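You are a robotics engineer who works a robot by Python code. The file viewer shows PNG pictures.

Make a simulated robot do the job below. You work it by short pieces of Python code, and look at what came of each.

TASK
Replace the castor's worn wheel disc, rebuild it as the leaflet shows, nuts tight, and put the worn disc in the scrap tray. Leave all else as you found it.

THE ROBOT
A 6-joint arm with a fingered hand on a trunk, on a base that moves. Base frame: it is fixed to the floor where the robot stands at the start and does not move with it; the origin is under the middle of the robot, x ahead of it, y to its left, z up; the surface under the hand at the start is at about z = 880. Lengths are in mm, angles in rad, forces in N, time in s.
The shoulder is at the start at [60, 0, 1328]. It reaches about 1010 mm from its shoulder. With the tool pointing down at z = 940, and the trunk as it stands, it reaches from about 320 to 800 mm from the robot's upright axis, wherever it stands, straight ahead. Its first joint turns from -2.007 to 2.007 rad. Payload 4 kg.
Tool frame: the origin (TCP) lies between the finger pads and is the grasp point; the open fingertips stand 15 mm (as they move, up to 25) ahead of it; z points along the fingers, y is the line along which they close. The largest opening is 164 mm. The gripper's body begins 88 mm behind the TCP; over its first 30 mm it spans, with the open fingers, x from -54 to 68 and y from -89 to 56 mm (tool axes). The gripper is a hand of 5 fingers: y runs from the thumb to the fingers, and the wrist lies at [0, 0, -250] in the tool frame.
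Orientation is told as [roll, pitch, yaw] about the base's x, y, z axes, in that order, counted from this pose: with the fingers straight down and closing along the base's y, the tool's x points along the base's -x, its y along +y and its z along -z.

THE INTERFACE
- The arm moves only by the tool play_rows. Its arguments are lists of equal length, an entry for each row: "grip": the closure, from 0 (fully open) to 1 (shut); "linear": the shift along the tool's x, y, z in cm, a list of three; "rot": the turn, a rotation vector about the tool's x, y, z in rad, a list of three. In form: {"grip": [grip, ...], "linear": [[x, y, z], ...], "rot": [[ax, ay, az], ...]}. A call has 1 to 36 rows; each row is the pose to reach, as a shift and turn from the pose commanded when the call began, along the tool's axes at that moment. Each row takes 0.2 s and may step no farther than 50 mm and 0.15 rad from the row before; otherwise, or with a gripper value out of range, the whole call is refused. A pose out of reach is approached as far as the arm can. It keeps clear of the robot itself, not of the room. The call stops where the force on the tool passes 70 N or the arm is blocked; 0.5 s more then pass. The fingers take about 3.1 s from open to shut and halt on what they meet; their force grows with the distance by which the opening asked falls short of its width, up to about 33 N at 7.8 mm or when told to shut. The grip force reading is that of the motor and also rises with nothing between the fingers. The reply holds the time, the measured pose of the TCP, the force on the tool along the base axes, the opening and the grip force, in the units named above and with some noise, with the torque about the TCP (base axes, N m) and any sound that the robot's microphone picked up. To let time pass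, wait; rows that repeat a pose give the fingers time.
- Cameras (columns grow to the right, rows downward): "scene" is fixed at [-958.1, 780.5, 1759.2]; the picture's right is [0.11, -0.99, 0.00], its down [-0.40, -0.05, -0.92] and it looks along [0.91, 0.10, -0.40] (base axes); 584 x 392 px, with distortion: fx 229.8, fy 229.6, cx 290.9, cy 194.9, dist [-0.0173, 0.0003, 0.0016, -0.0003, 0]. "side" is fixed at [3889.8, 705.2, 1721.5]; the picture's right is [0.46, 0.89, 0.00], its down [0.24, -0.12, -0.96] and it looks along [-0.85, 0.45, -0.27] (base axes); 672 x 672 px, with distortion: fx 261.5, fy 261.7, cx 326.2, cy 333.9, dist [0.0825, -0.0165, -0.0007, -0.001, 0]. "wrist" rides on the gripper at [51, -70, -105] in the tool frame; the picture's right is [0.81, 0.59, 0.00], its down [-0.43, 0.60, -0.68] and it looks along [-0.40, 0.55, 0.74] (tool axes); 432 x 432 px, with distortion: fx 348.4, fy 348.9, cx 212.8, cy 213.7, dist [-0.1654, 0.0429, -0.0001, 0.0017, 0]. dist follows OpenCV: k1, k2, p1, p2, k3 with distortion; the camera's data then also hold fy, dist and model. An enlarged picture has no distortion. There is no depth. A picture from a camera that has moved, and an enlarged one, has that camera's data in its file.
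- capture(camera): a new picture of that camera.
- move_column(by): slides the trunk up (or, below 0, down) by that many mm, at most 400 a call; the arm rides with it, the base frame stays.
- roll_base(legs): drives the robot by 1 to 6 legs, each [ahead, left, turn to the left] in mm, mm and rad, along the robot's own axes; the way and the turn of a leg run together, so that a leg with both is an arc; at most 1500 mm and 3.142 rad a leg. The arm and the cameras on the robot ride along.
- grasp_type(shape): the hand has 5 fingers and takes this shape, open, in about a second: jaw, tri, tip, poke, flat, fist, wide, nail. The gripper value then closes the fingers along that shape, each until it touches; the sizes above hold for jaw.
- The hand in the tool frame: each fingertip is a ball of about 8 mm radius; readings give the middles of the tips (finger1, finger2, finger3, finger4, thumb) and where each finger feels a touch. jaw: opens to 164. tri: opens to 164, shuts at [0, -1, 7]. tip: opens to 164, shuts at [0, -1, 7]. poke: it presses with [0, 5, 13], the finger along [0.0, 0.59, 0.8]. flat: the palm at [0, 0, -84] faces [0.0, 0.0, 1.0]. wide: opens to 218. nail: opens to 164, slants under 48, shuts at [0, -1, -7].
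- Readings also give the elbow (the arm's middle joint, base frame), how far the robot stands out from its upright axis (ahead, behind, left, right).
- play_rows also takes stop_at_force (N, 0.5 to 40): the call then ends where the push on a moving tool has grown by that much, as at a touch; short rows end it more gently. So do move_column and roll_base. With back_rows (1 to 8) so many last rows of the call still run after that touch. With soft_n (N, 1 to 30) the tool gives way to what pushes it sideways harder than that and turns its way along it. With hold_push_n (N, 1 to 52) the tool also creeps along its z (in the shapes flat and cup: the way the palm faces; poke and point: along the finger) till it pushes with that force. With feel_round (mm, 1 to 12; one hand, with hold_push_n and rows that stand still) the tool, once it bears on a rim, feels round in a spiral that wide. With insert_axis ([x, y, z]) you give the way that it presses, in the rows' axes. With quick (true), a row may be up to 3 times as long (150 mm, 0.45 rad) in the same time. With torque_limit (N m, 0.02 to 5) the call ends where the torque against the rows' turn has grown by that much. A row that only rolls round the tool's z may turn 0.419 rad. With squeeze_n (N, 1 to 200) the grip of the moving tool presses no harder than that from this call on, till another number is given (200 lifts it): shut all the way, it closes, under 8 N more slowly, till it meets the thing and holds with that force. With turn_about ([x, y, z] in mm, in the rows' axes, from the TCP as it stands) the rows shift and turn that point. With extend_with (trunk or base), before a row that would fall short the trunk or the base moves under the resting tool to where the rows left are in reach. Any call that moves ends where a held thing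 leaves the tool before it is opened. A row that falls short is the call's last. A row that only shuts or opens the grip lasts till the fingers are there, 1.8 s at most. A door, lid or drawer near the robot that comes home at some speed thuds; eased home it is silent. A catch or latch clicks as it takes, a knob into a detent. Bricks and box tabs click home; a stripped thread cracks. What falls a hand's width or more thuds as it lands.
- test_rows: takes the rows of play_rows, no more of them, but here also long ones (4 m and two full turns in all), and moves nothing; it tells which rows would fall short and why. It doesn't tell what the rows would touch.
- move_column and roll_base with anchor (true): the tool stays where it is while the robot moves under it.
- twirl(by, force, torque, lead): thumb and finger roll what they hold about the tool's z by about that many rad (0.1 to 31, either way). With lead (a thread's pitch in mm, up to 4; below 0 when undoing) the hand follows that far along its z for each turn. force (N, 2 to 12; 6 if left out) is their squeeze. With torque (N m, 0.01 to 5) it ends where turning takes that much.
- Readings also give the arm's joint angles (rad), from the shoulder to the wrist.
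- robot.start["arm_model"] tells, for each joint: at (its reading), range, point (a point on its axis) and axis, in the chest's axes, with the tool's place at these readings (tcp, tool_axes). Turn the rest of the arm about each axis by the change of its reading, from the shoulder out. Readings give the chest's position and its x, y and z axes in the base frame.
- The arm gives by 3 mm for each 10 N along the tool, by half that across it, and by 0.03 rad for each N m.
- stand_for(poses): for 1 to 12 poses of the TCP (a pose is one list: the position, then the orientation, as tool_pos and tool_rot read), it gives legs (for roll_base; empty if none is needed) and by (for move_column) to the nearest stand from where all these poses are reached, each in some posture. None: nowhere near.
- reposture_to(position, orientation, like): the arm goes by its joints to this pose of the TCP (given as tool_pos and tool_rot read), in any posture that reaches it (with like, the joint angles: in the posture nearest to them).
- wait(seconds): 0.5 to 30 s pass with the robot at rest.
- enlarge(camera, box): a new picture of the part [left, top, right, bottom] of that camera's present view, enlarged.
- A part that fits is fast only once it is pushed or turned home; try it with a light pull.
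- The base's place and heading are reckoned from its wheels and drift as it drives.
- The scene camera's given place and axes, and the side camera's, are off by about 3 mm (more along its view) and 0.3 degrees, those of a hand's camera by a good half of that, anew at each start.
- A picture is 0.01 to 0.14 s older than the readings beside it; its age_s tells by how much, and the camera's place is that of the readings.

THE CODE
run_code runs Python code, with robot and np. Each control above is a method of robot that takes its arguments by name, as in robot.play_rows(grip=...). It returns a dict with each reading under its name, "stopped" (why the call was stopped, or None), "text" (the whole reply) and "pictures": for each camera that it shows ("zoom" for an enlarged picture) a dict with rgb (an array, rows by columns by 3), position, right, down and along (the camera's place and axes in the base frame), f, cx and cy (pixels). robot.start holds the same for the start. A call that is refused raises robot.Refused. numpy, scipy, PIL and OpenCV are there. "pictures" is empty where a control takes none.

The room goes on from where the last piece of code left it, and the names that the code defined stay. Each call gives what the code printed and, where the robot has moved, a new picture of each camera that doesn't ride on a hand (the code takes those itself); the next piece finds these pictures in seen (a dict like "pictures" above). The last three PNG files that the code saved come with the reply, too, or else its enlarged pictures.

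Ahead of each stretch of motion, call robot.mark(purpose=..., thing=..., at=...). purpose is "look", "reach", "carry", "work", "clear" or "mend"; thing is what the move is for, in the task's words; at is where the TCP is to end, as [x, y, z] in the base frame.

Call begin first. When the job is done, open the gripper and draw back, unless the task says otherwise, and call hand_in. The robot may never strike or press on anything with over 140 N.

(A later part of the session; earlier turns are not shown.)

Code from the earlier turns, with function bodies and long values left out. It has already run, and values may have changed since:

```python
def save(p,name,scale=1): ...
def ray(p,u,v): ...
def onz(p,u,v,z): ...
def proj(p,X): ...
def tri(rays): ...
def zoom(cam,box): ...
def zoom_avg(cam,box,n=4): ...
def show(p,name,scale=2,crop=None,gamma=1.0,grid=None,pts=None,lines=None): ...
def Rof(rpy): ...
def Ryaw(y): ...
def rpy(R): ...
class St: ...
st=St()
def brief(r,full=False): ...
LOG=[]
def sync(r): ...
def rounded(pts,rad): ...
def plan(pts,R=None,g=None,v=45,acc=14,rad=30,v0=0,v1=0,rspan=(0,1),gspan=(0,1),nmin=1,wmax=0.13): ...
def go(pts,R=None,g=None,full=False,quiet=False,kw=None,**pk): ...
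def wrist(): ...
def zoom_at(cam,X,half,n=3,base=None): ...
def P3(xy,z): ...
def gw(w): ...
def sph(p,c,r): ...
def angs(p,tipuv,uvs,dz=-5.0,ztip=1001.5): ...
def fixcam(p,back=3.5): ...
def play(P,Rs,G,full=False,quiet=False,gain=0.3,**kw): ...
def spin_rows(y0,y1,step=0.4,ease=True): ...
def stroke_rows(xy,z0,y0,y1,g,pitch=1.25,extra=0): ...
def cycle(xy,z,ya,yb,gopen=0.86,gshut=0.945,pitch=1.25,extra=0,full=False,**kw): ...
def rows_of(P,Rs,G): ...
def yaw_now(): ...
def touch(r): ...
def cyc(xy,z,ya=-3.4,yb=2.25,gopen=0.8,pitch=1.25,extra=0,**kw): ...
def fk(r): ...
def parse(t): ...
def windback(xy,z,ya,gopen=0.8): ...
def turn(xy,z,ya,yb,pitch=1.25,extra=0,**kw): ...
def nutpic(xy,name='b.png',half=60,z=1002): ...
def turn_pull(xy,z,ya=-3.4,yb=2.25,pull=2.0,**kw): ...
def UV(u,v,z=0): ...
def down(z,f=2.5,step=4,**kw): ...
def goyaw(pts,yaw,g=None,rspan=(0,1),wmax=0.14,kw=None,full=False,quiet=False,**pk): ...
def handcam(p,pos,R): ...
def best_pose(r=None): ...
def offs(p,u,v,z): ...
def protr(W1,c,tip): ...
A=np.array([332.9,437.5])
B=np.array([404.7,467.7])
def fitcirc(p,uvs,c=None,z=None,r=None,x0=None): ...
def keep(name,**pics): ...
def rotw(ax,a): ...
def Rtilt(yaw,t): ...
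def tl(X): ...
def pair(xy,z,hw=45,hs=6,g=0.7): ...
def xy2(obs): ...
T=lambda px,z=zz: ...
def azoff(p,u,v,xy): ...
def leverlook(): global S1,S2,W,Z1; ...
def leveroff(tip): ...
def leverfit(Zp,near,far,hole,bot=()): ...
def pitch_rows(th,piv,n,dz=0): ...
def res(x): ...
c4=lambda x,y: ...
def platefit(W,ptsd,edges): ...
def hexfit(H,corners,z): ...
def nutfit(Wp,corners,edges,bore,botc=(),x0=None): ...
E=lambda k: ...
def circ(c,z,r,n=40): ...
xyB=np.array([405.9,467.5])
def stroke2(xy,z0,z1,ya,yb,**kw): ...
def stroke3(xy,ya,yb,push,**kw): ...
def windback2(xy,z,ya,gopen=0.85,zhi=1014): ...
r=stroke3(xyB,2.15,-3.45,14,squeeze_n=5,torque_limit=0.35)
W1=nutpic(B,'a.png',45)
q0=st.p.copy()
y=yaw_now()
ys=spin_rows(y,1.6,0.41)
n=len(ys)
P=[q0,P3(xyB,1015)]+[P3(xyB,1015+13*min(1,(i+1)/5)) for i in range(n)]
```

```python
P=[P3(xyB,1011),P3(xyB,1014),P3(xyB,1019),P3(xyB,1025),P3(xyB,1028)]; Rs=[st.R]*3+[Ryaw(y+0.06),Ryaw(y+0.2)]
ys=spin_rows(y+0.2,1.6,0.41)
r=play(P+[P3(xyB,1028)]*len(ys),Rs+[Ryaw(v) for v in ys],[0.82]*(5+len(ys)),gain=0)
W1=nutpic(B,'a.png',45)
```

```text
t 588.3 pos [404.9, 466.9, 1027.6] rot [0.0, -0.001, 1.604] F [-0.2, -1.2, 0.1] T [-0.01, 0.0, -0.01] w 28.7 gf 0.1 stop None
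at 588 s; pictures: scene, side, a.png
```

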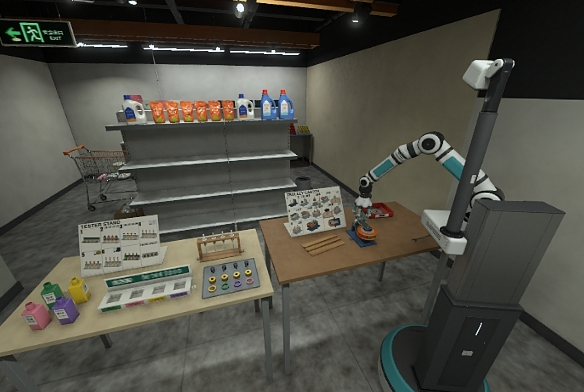

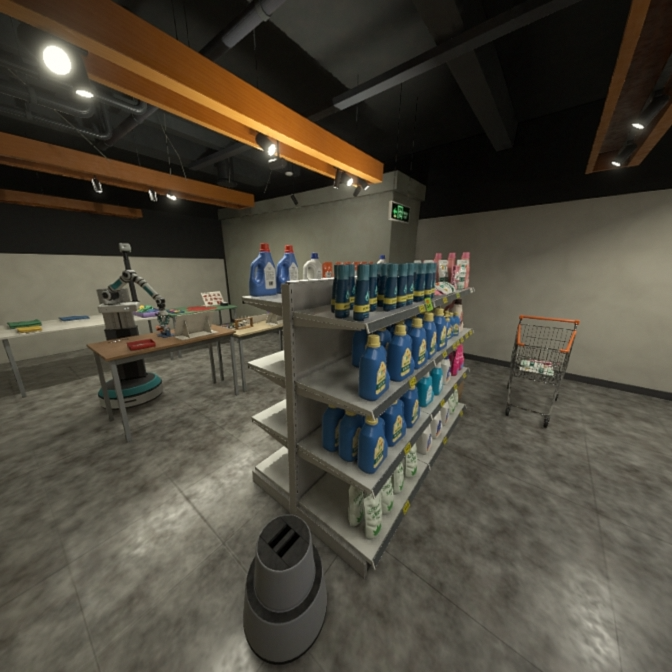

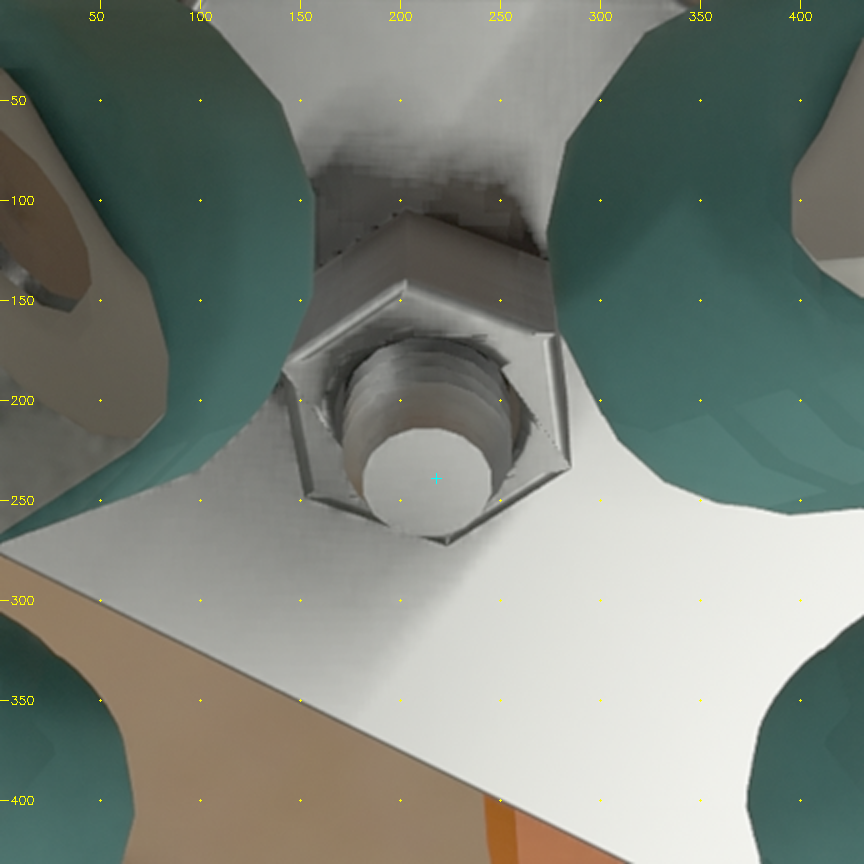

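```python
print(offs(W1,213.5,241.5,1004.3), protr(W1,(213.7,207.3),(213.5,241.5)))
print(hexfit(fixcam(W1),[(203,140),(277,167),(285,233),(223,272),(153,248),(141,184)],998.2))
WBseat=W1
xyA=np.array([333.6,437.0])
robot.mark(purpose="reach", thing="first nut", at=[333,437.5,1023])
r=goyaw([P3(0.7*xyB+0.3*xyA,1032),P3(0.25*xyB+0.75*xyA,1032),P3(xyA,1023)],2.25,g=0.82)
W1=nutpic(A,'a.png',45)
```

```text
[-0.24  0.91] 5.91
(array([404.50102477, 468.35065204]), np.float64(0.5826463277791871), np.float64(7.642939992960042), np.float64(0.12732821236677694))
t 589.8 pos [333.8, 437.2, 1023.5] rot [0.001, 0.0, 2.251] F [-0.8, -0.5, -0.4] T [-0.01, 0.0, 0.0] w 28.7 gf 0.1 stop None
at 590 s; pictures: scene, side, a.png
```

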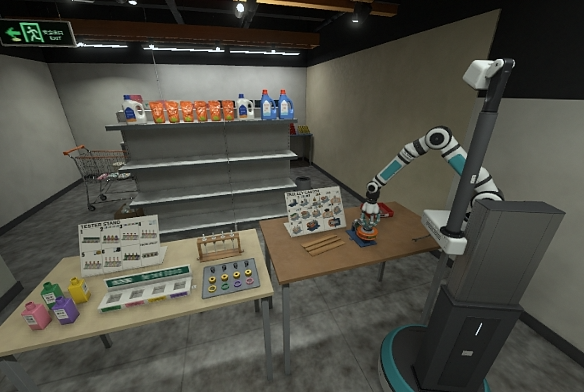

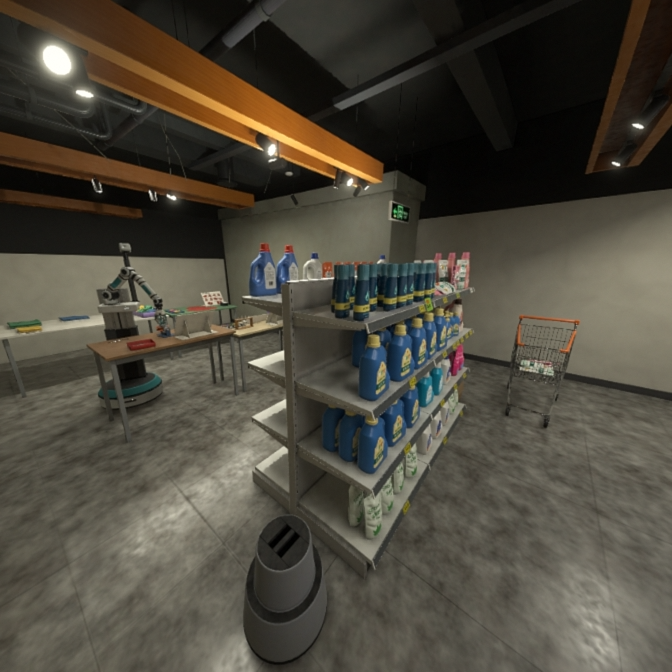

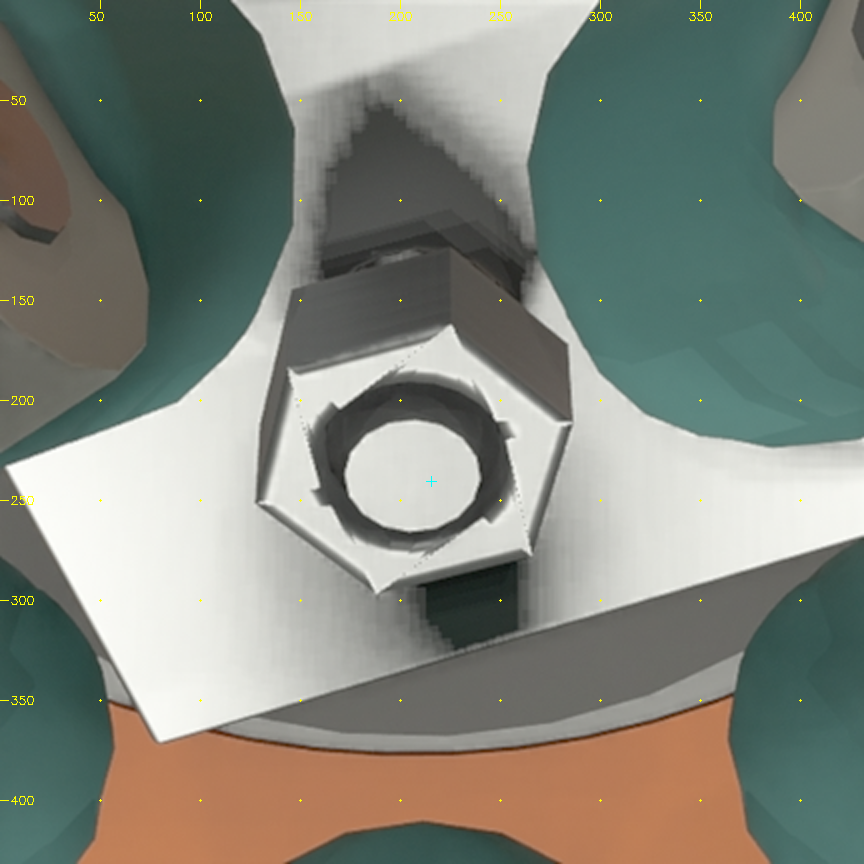

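```python
o=offs(W1,206,237.5,1004.3); print(o, protr(W1,(206.5,230.8),(206,237.5)))
xyA=xyA+0.8*o; print(xyA)
r=play([P3(xyA,1018),P3(xyA,1013.5),P3(xyA,1012.3)],[st.R]*3,[0.84,0.85,0.85],gain=0,squeeze_n=6)
robot.mark(purpose="work", thing="first nut, run it down", at=[333,437.5,1011.5])
z=st.p[2]
r=stroke2(xyA,z,z-1.0,2.25,-3.4)
r=windback2(xyA,1011.8,2.25,zhi=1013.3)
W1=nutpic(A,'a.png',45)
```

```text
[-0.76  0.34] 1.06
[332.992 437.272]
t 590.9 pos [331.6, 436.9, 1011.3] rot [0.0, -0.002, 2.247] F [0.0, 0.0, 0.3] T [-0.02, 0.0, -0.01] w 26.6 gf 0.0 stop None
t 595.5 pos [332.5, 435.8, 1010.6] rot [-0.001, 0.001, 2.883] F [3.5, -2.7, 0.1] T [-0.05, -0.02, -0.02] w 8.4 gf 6.3 stop None
   fk [ 330.2  435.1 1010.3] cmd [ 333.   437.3 1011.3] [[6.4, -2.6, 5.3], [3.3, 5.0, 6.0], [-3.9, 4.8, 6.5], [-6.9, -2.8, 6.1], [-1.2, -7.6, 6.1]]
t 601.3 pos [330.8, 437.4, 1011.8] rot [0.0, -0.002, 2.254] F [0.3, -0.4, 0.2] T [-0.02, 0.03, 0.01] w 25.2 gf 0.1 stop None
   fk [ 329.7  437.9 1011.9] cmd [ 333.   437.3 1011.8]
at 601 s; pictures: scene, side, a.png
```

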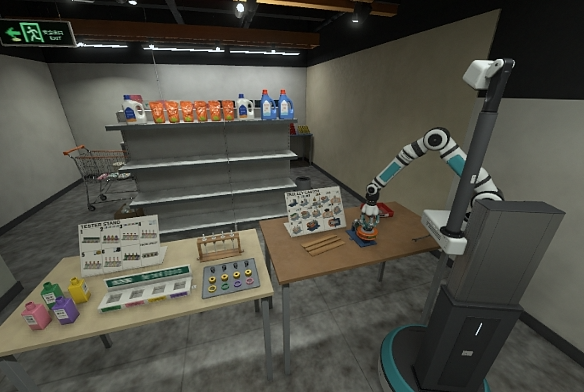

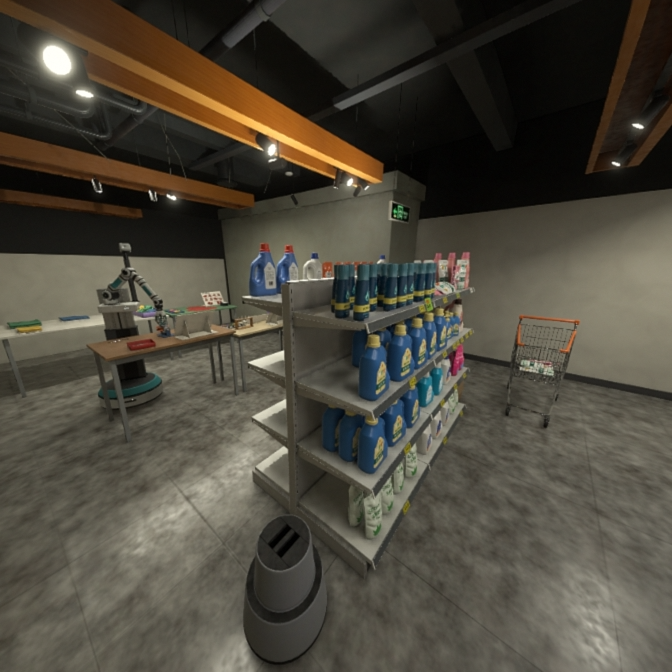

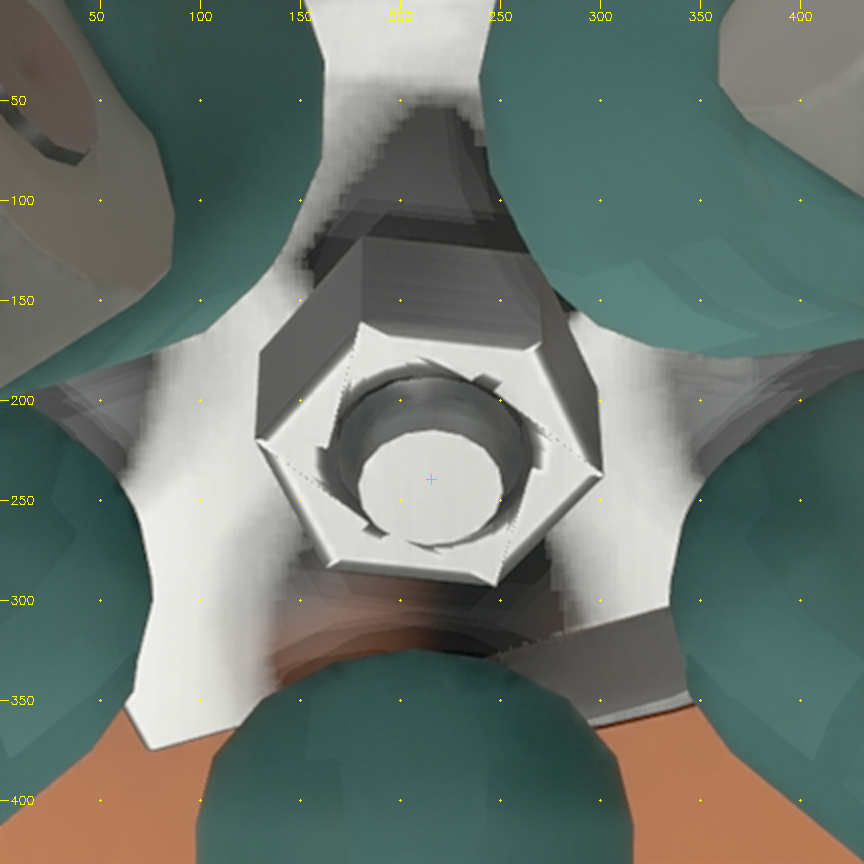

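```python
o=offs(W1,215,244,1004.3); print(o, protr(W1,(215,228.5),(215,244)))
z=st.p[2]
r=stroke2(xyA,z-0.5,z-1.3,2.25,-3.4)
r=windback2(xyA,1011.8,2.25,zhi=1013.5)
if np.linalg.norm(r['ft_force'])<3:
    st.p[2]=r['tool_pos'][2]
    r=stroke3(xyA,2.25,-3.4,8)
    r=windback2(xyA,1012.0,2.25,zhi=1014)
W1=nutpic(A,'a.png',45)
```

```text
[ 0.11 -0.82] 2.22
t 605.6 pos [332.1, 437.0, 1012.7] rot [-0.005, 0.007, 2.879] F [1.9, -0.6, 5.1] T [0.04, -0.06, 0.0] w 8.3 gf 5.9 stop None
   fk [ 330.8  435.6 1013.6] cmd [ 333.   437.3 1010.5] [[6.4, -2.8, 10.1], [4.1, 5.1, 11.8], [-4.2, 3.1, 12.3], [-6.6, -3.7, 14.4], [1.0, -6.7, 9.9]]
t 610.6 pos [329.6, 437.2, 1011.1] rot [0.002, 0.0, 2.257] F [0.0, -0.5, -0.1] T [0.01, 0.01, -0.02] w 23.9 gf 0.2 stop None
   fk [ 328.2  435.8 1011.4] cmd [ 333.   437.3 1011.8]
t 616.5 pos [332.2, 437.8, 1011.0] rot [-0.003, 0.006, 2.885] F [3.3, -1.3, 7.9] T [0.0, -0.06, 0.03] w 5.5 gf 5.7 stop None
   fk [ 330.2  437.8 1012.2] cmd [ 333.   437.3 1008.6] [[8.2, -2.3, 12.4], [5.2, 6.2, 12.1], [-3.3, 5.8, 11.6], [-4.8, -1.6, 12.0], [2.7, -6.9, 11.6]]
t 621.6 pos [329.5, 438.6, 1013.0] rot [-0.002, 0.001, 2.252] F [0.2, 0.3, -0.1] T [0.03, 0.0, -0.01] w 24.2 gf 0.0 stop None
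   fk [ 328.4  437.1 1015.3] cmd [ 333.   437.3 1012. ]
at 622 s; pictures: scene, side, a.png
```

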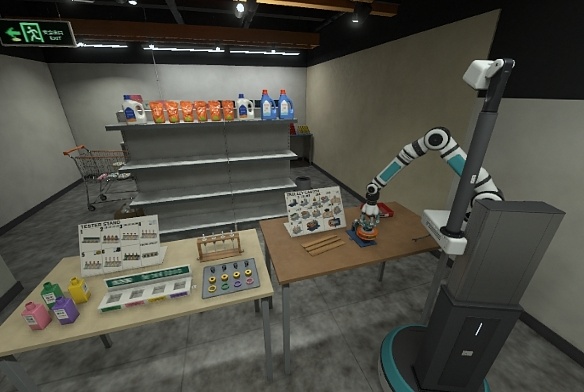

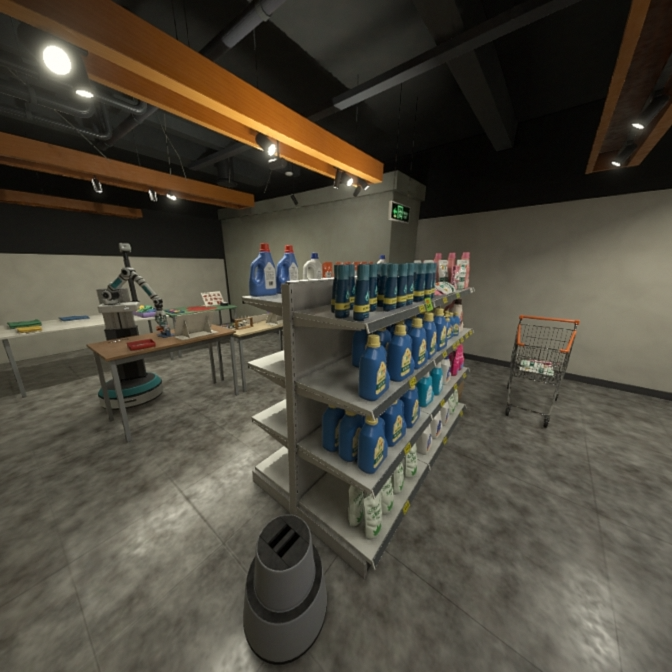

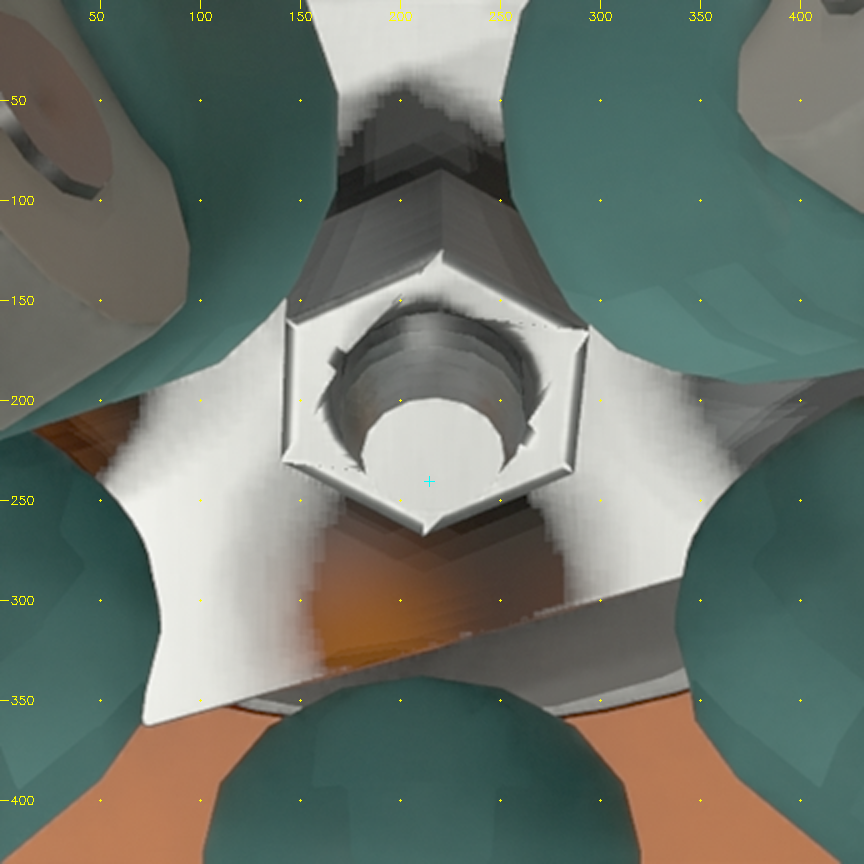

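```python
o=offs(W1,216.5,227,1004.3); print(o, protr(W1,(216.3,197.3),(216.5,227)))
xyA=xyA+np.clip(0.8*o,-1.8,1.8); print(xyA)
st.p[2]=1013.2
r=play([P3(xyA,1011.8)],[st.R],[0.88],gain=0)
r=stroke3(xyA,2.25,-3.4,11,squeeze_n=5)
r=windback2(xyA,1011.5,2.25,zhi=1014)
W1=nutpic(A,'a.png',45)
```

```text
[ 1.81 -0.45] 4.38
[334.44  436.912]
t 622.2 pos [332.6, 437.6, 1012.6] rot [0.002, 0.003, 2.25] F [0.0, 0.7, 1.0] T [-0.01, -0.02, 0.0] w 23.6 gf 6.1 stop None
t 628.1 pos [333.1, 438.7, 1014.0] rot [0.003, 0.004, 2.889] F [-1.8, -2.1, 9.5] T [-0.06, 0.04, 0.0] w 5.9 gf 5.6 stop None
   fk [ 331.1  437.2 1015.8] cmd [ 334.4  436.9 1011.2] [[6.8, -2.3, 12.6], [5.0, 6.3, 14.3], [-2.9, 5.5, 11.5], [-5.6, -0.7, 12.5], [1.3, -3.2, 6.9]]
t 633.5 pos [332.9, 438.6, 1011.0] rot [-0.005, 0.002, 2.253] F [-0.6, -0.4, -0.1] T [0.01, -0.03, 0.01] w 25.1 gf 0.1 stop None
   fk [ 330.1  438.2 1011.9] cmd [ 334.4  436.9 1011.5]
at 634 s; pictures: scene, side, a.png
```

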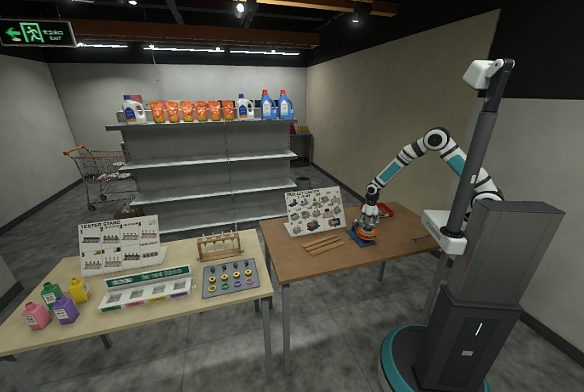

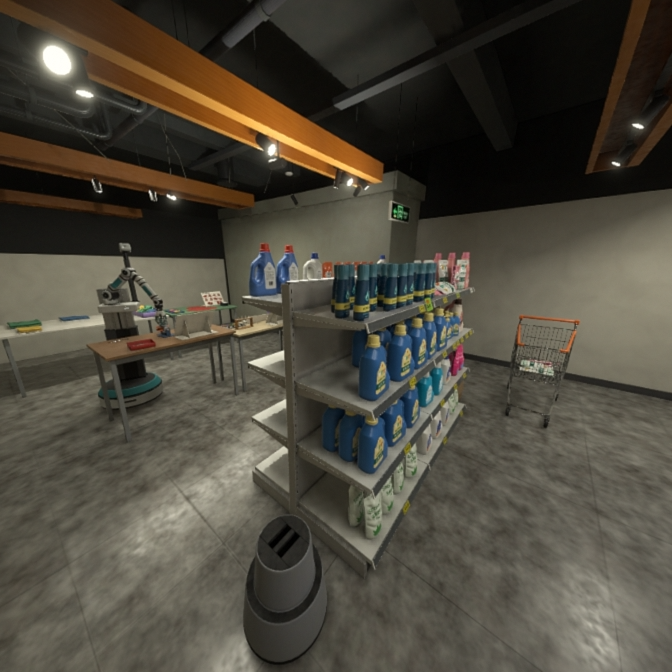

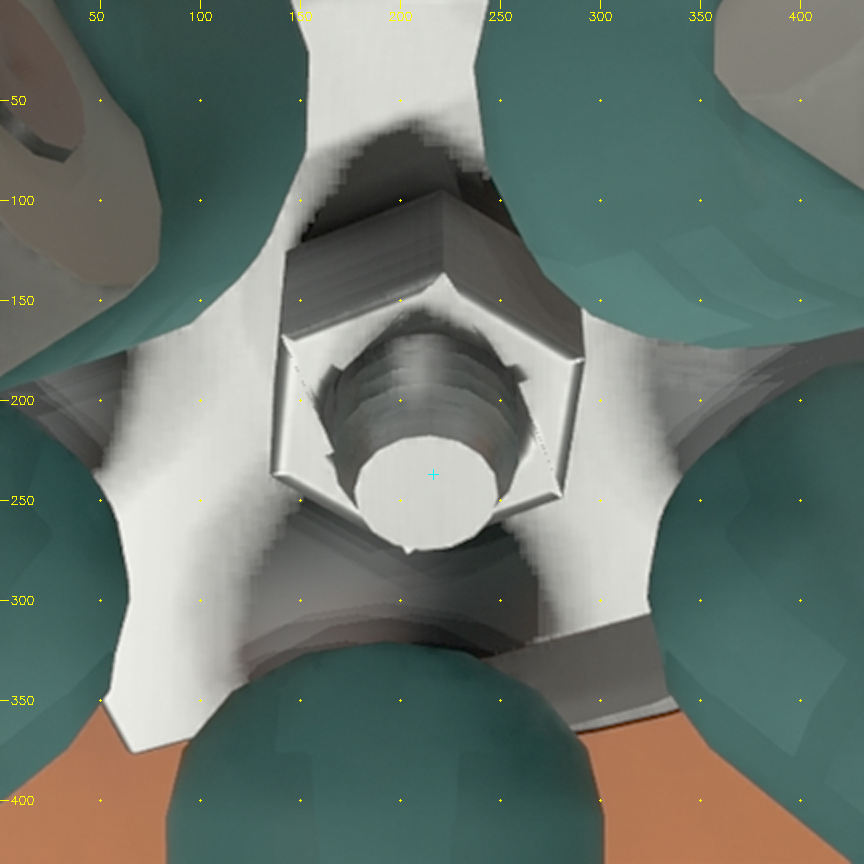

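```python
o=offs(W1,213,246,1004.3); print(o, protr(W1,(212.7,207.5),(213,246)))
print(hexfit(fixcam(W1),[(222,136),(292,180),(281,249),(204,276),(136,236),(141,168)],998.8))
st.p[2]=1011.0
r=stroke3(xyA,2.25,-1.3,14,squeeze_n=5,torque_limit=0.35)
print(r['stopped'])
robot.mark(purpose="clear", thing="first nut", at=[333,437.5,1034])
y=yaw_now()
P=[P3(xyA,z_) for z_ in [1011,1014,1019,1025,1031,1034]]
r=play(P,[st.R]*3+[Ryaw(y+0.06),Ryaw(y+0.19),Ryaw(y+0.33)],[0.8]*6,gain=0)
W1=nutpic(A,'a.png',45)
```

```text
[-0.25 -1.53] 5.6
(array([331.80981931, 437.68878626]), np.float64(1.004371006835572), np.float64(7.655837010109868), np.float64(0.11637699895766218))
t 636.2 pos [332.1, 438.1, 1011.2] rot [-0.001, 0.004, 1.525] F [-0.9, -0.9, 2.9] T [-0.02, 0.08, -0.01] w 4.7 gf 4.8 stop stopped in row 5: the force on the tool passed its limit at 128 N (the readings are from after the stop); the commanded pose is now the measured one
   fk [ 329.7  436.1 1013.4] cmd [ 334.4  436.9 1010.9] [[7.3, -1.6, 14.0], [4.3, 6.2, 11.6], [-2.2, 6.4, 13.7], [-6.3, 0.0, 13.7], [1.0, -2.9, 6.6]]
stopped in row 5: the force on the tool passed its limit at 128 N (the readings are from after the stop); the commanded pose is now the measured one
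t 637.9 pos [331.6, 438.8, 1034.6] rot [-0.002, 0.003, 1.855] F [-0.3, -0.4, -0.5] T [0.01, 0.01, 0.01] w 32.0 gf 0.1 stop None
at 638 s; hardest force stop 128 N; pictures: scene, side, a.png
```

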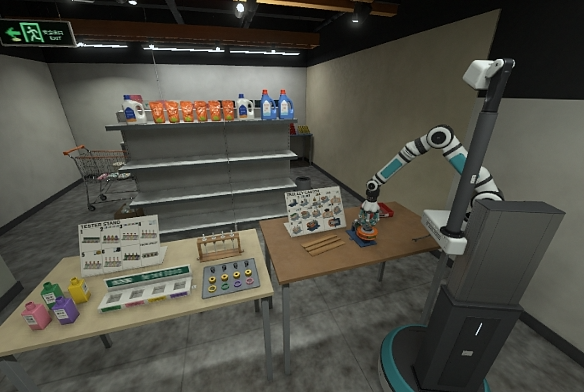

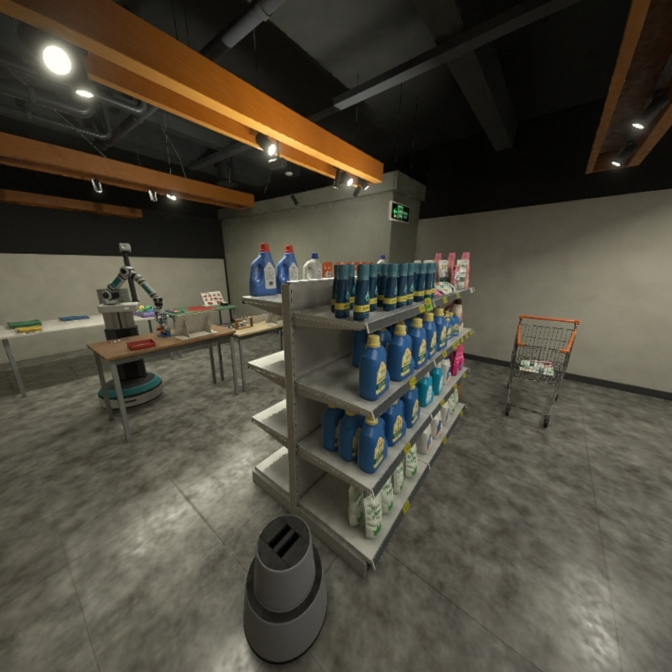

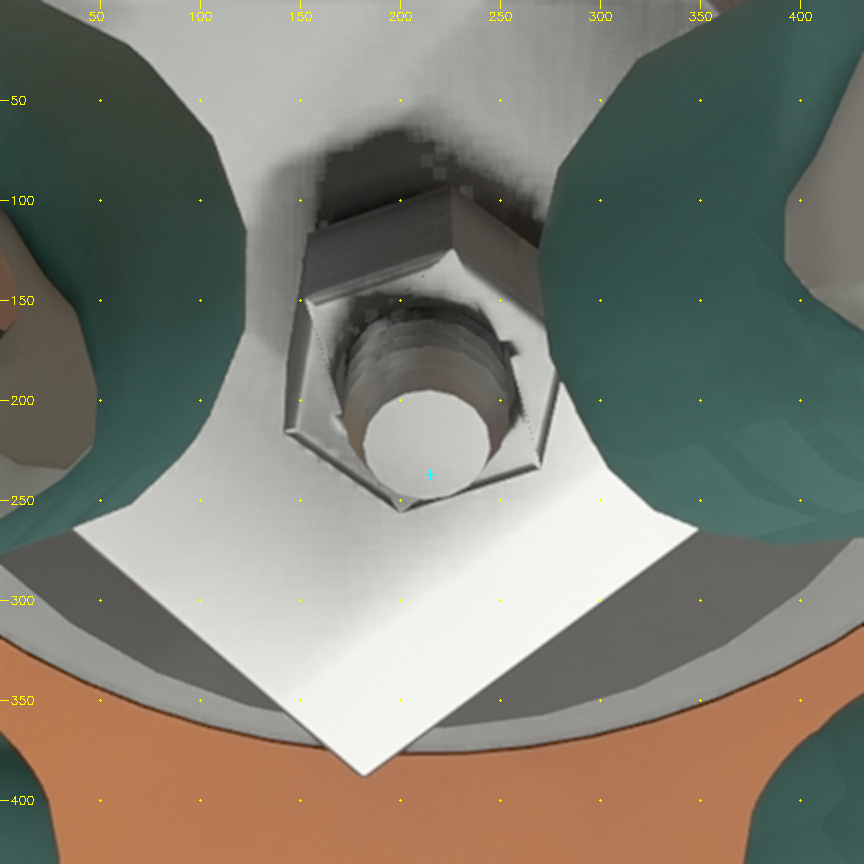

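```python
print(offs(W1,213,222,1004.3), protr(W1,(212,191),(213,222)))
print(hexfit(fixcam(W1),[(226,124),(270,234),(200,256),(142,216),(152,150)],998.7))
WAseat=W1
for t in LOG[:60]:
    d={l.split(':')[0]:l.split(':',1)[1].strip() for l in t.split('\n') if ':' in l}
    if d.get('shape') in('nail','tip'): print(d.get('t'),d.get('tool_pos'),d.get('tool_rot'),d.get('ft_force'),d.get('ft_torque'),d.get('width'),d.get('grasp_force'),d.get('shape'),d.get('touch'),[k for k in d if 'stop' in k])
S1=zoom_at('scene',P3(0.5*(A+B),970),9); show(S1,'b.png',2,gamma=0.7)
W=wrist(); show(W,'c.png',2,gamma=0.7)
```

```text
[ 0.21 -1.38] 5.72
(array([334.44312045, 437.10494928]), np.float64(0.5397715786494875), np.float64(7.602301187096649), np.float64(0.05713510148609657))
4.5 [365.3, 330.8, 1096.4] [0.004, -0.005, 0.297] [-0.3, 1.0, -0.1] [0.01, -0.01, 0.0] 130.4 0.1 nail None []
7.0 [332.7, 440.6, 1026.2] [-0.002, 0.002, 0.396] [0.0, -0.2, -0.4] [0.01, -0.01, 0.0] 30.5 0.1 nail None []
8.1 [331.5, 440.2, 1000.1] [-0.002, 0.002, 0.396] [0.3, -0.5, 0.2] [0.01, 0.01, -0.02] 18.6 0.1 nail None []
9.5 [333.0, 439.9, 994.4] [0.0, 0.002, 0.396] [0.3, -0.1, 1.3] [0.0, -0.01, 0.0] 18.0 0.0 nail None ['stopped in row 5']
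45.3 [332.5, 440.8, 1006.6] [0.007, 0.001, -1.203] [0.1, 0.0, -0.2] [0.03, -0.02, 0.04] 4.4 0.0 nail None []
48.2 [333.9, 437.9, 998.4] [0.001, 0.005, -0.421] [0.5, 0.1, 0.3] [-0.04, 0.02, 0.0] 20.9 0.0 nail None []
49.5 [333.6, 436.5, 996.1] [0.001, 0.005, -0.421] [-0.4, 0.7, 0.4] [-0.03, 0.01, 0.02] 20.5 0.2 nail [-, -, [-11.9, 15.4, 0.1], -, [-0.7, -17.8, 1.0]] ['stopped in row 4']
97.6 [334.3, 437.9, 996.3] [0.0, -0.002, -2.497] [-1.3, 0.5, 2.2] [-0.01, 0.0, 0.0] 8.2 5.8 nail [-, [3.9, 5.0, -5.5], [-3.9, 5.5, -5.0], -, [-0.4, -7.6, -6.0]] []
99.7 [332.5, 437.8, 998.4] [0.007, -0.003, 0.263] [-4.3, 1.3, 5.0] [-0.01, -0.04, -0.03] 8.1 8.1 nail [-, [3.6, 7.0, -2.9], [-4.3, 6.0, -3.0], -, [-0.5, -7.0, -2.0]] []
106.2 [331.1, 437.5, 998.2] [0.001, 0.002, 0.256] [-4.0, 0.0, 3.6] [0.02, -0.02, -0.04] 11.8 8.0 nail [-, [2.9, 6.0, -2.6], [-3.3, 5.9, -4.3], -, [-2.2, -7.2, -4.0]] []
109.3 [333.9, 438.7, 1030.3] [0.006, 0.004, 0.252] [0.5, 0.2, -0.3] [0.03, 0.02, 0.02] 52.8 0.0 nail None []
at 638 s; pictures: b.png, c.png
```

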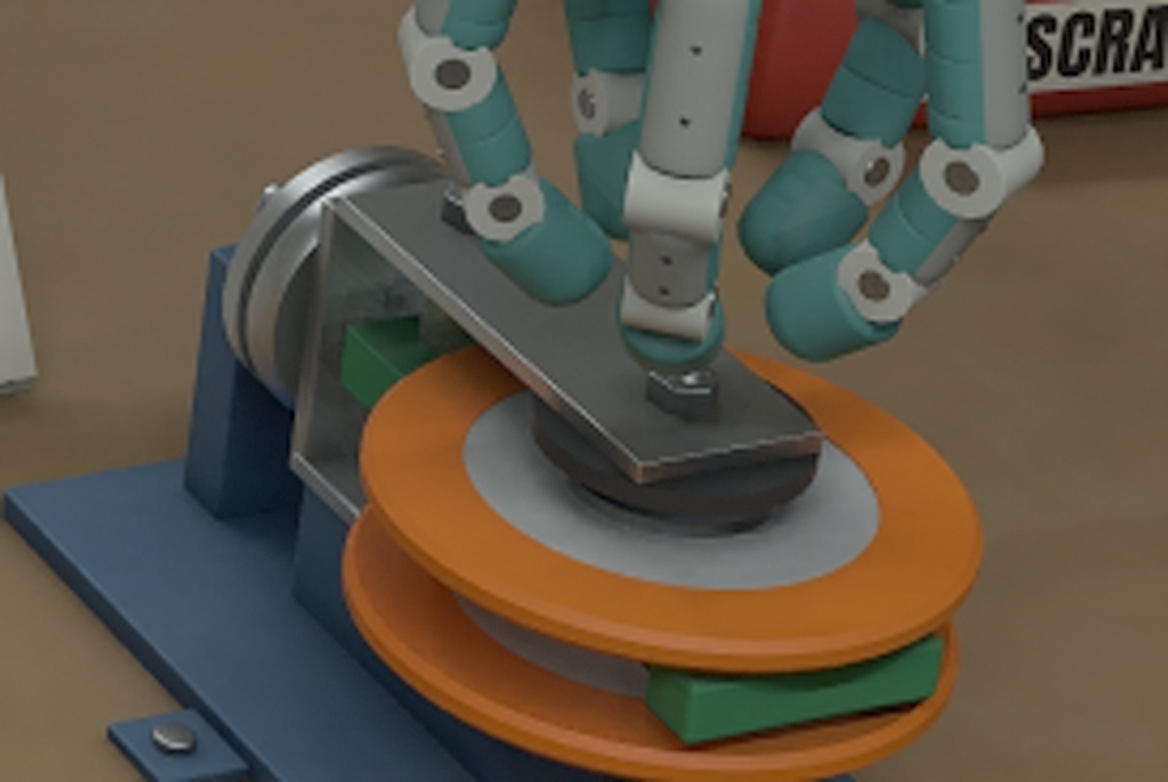

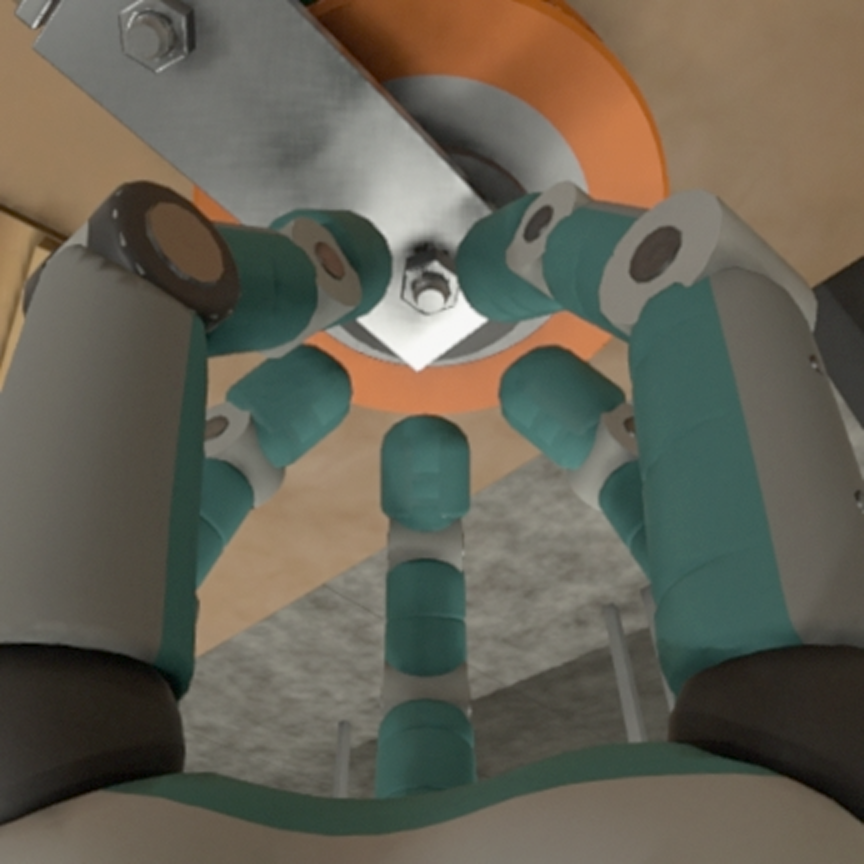

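```python
robot.mark(purpose="reach", thing="first nut", at=[333,437.5,997])
r=robot.grasp_type(shape='nail'); st.last=r; st.g=0
xyA=np.array([334.3,436.2]); y=yaw_now()
n=15; T=np.arange(1,n+1)/n; s=np.clip(T/0.87,0,1); s=s-np.sin(2*np.pi*s)/(2*np.pi)*0.15
zz=np.interp(T,[0,0.6,1],[1034,1034,1012])
q0=st.p[:2].copy()
r=play([P3(q0+(xyA-q0)*t,z_) for t,z_ in zip(T,zz)],[Ryaw(y+(0.25-y)*k) for k in s],[gw(24)]*n,gain=0,full=True)
W1=nutpic(A,'a.png',45)
```

```text
t: 642.3
tool_pos: [334.1, 438.7, 1013.6]
tool_rot: [0.004, 0.0, 0.254]
ft_force: [-0.8, 0.0, 1.0]
ft_torque: [-0.01, -0.03, 0.0]
width: 24.9
grasp_force: 0.1
shape: nail
fingertips: [[110.3, -35.8, -7.8], [10.9, 15.8, -7.4], [-10.9, 15.5, -7.9], [-112.0, -35.7, -10.1], [-0.3, -19.4, -7.6]]
joint angles: [-1.009, 0.684, 0.0, 1.861, 0.005, 0.592, -0.819]
elbow: [196.6, 212.7, 1575.5]
joints allow a turn about the tool's z of: [3.84, -2.094]
trunk travel left (down, up): [-856.0, 134.0]
robot x, y, heading: [2.8, -1.3, 0.004]
stands out: [463.0, 308.0, 510.0, 308.0]
chest position: [0.4, 3.4, 1327.3]
chest axes: [[1.0, 0.0, -0.0008], [0.0, 1.0, -0.0027], [0.0008, 0.0027, 1.0]]
stops so far: 1, the hardest at 128 N
at 642 s; pictures: scene, side, a.png
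```

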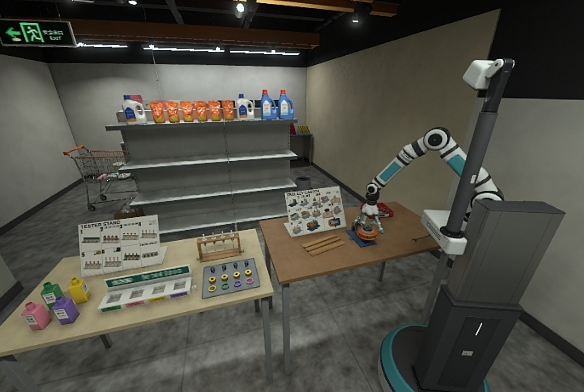

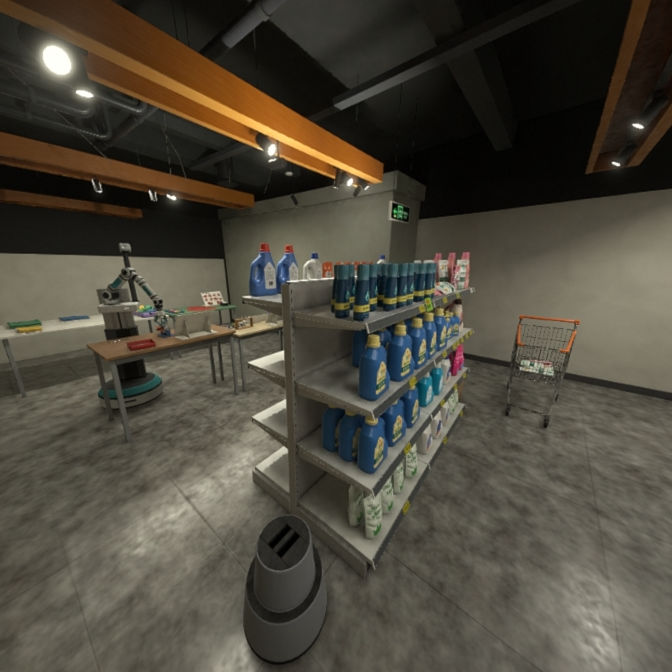

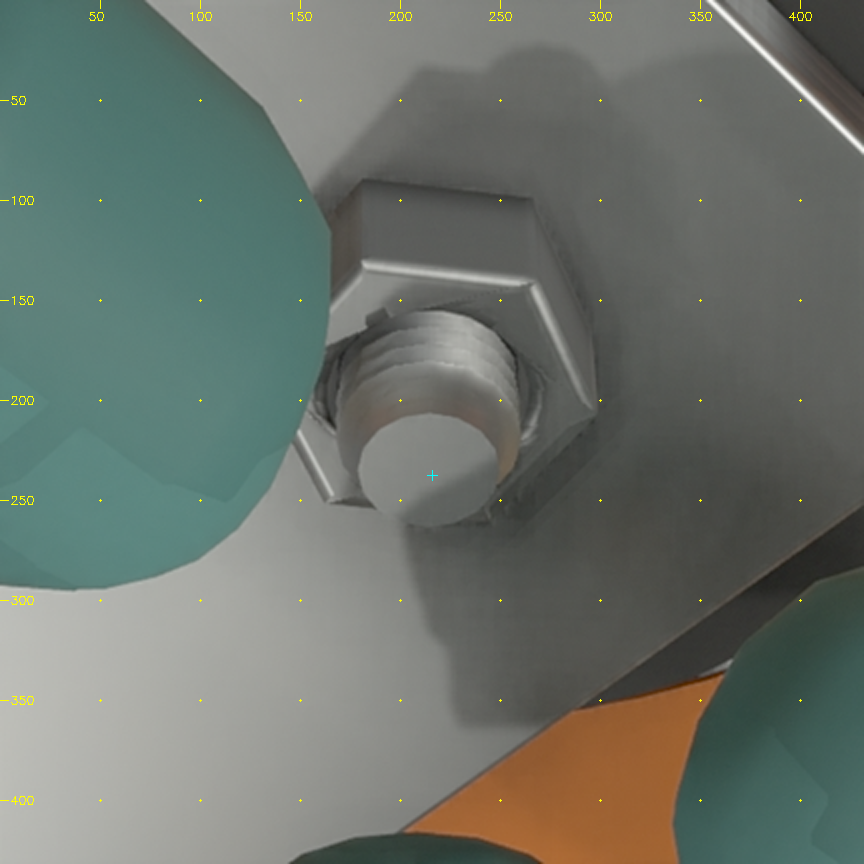

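```python
o=offs(W1,214,234.5,1004.3); print(o, protr(W1,(215.5,196.5),(214,234.5)))
xyA=xyA+0.8*o; print(xyA)
zs=[1008,1003.5,999.5,997,995.4]
r=play([P3(xyA,z_) for z_ in zs],[st.R]*5,[gw(24),gw(23),gw(22),gw(21),gw(21)],gain=0,stop_at_force=2.5,full=True)
W1=nutpic(A,'a.png',45)
```

```text
[-0.87 -0.12] 5.63
[333.604 436.104]
t: 643.8
tool_pos: [333.7, 437.1, 997.1]
tool_rot: [0.004, 0.0, 0.256]
ft_force: [-0.1, 0.5, -0.8]
ft_torque: [0.01, 0.0, 0.0]
width: 21.5
grasp_force: 0.1
shape: nail
fingertips: [[109.7, -34.9, -7.8], [11.1, 13.8, -7.4], [-10.9, 15.1, -7.1], [-110.9, -35.8, -9.1], [-0.5, -17.8, -7.9]]
joint angles: [-1.011, 0.719, 0.0, 1.857, 0.005, 0.562, -0.82]
elbow: [199.8, 221.5, 1568.2]
joints allow a turn about the tool's z of: [3.84, -2.094]
trunk travel left (down, up): [-856.0, 134.0]
robot x, y, heading: [2.8, -1.3, 0.004]
stands out: [461.0, 308.0, 508.0, 308.0]
chest position: [0.3, 3.3, 1327.3]
chest axes: [[1.0, 0.0, -0.0008], [0.0, 1.0, -0.0027], [0.0008, 0.0027, 1.0]]
stops so far: 1, the hardest at 128 N
at 644 s; pictures: scene, side, a.png
```

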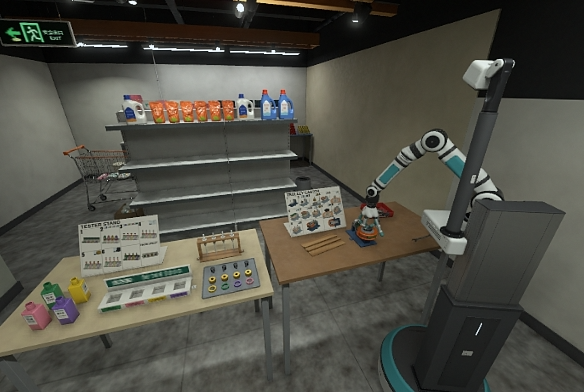

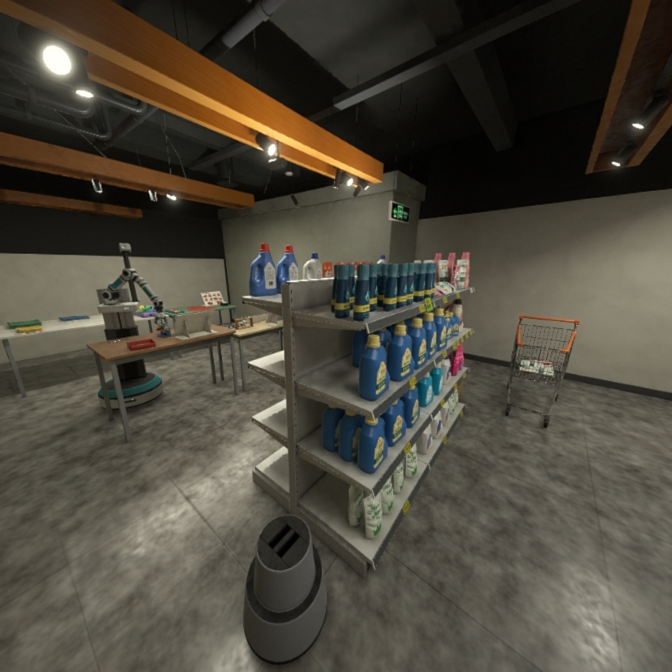

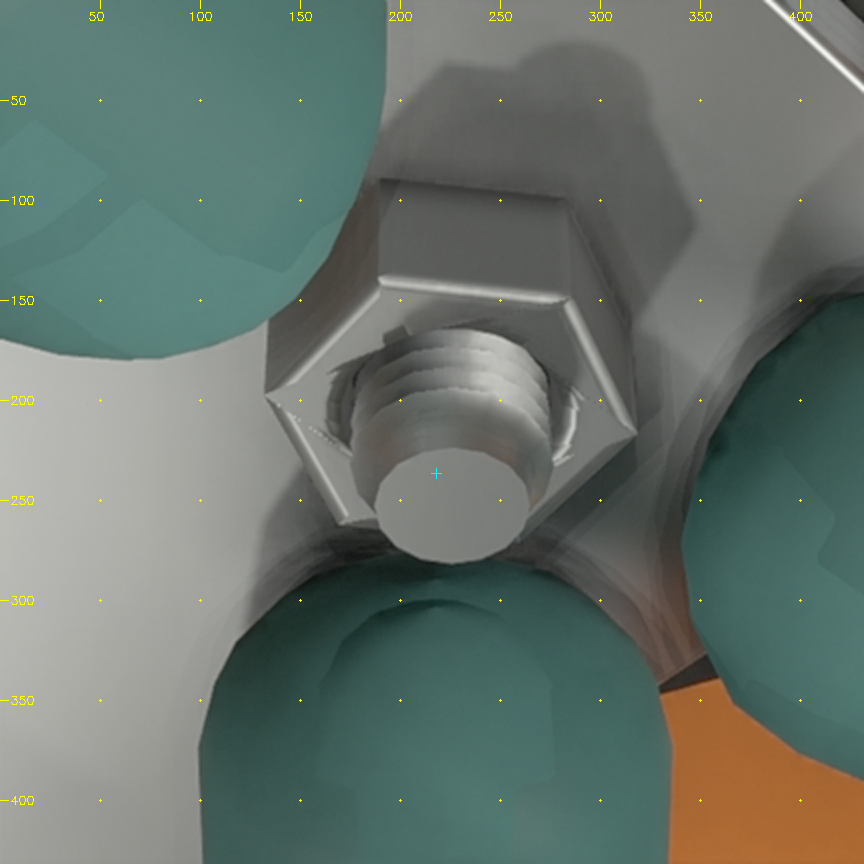

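```python
print(offs(W1,226,253,1004.3), protr(W1,(225.5,206.5),(226,253)))
robot.mark(purpose="work", thing="first nut, tighten", at=[333,437,996])
ys=spin_rows(0.25,-2.6,0.2); z=st.p[2]
P=[st.p.copy()]+[P3(xyA,z-0.5-0.5*(i+1)/len(ys)) for i in range(len(ys))]
r=play(P,[st.R]+[Ryaw(v) for v in ys],[1.0]*len(P),gain=0,squeeze_n=8,torque_limit=0.15,full=True)
W1=nutpic(A,'a.png',45)
```

```text
[0.22 1.87] 5.74
t: 648.2
tool_pos: [332.8, 437.5, 998.3]
tool_rot: [0.003, 0.001, -2.601]
ft_force: [1.4, -1.4, 6.0]
ft_torque: [0.0, -0.02, -0.01]
width: 10.8
grasp_force: 8.5
shape: nail
fingertips: [[89.0, -28.6, 5.9], [6.9, 10.2, -7.8], [-7.0, 11.1, -8.1], [-100.0, -33.1, -0.8], [0.4, -12.2, -7.7]]
touch: [-, [3.3, 7.2, -3.0], [-4.0, 6.6, -2.9], -, [-2.0, -7.1, -3.1]]
joint angles: [-1.012, 0.719, 0.0, 1.852, -0.003, 0.567, 2.046]
elbow: [199.8, 221.5, 1568.2]
joints allow a turn about the tool's z of: [0.873, -5.061]
trunk travel left (down, up): [-856.0, 134.0]
robot x, y, heading: [2.8, -1.3, 0.004]
stands out: [407.0, 308.0, 554.0, 308.0]
chest position: [0.8, 2.5, 1328.4]
chest axes: [[1.0, 0.0, -0.0006], [0.0, 1.0, -0.0022], [0.0006, 0.0022, 1.0]]
stops so far: 1, the hardest at 128 N
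at 648 s; pictures: scene, side, a.png
```

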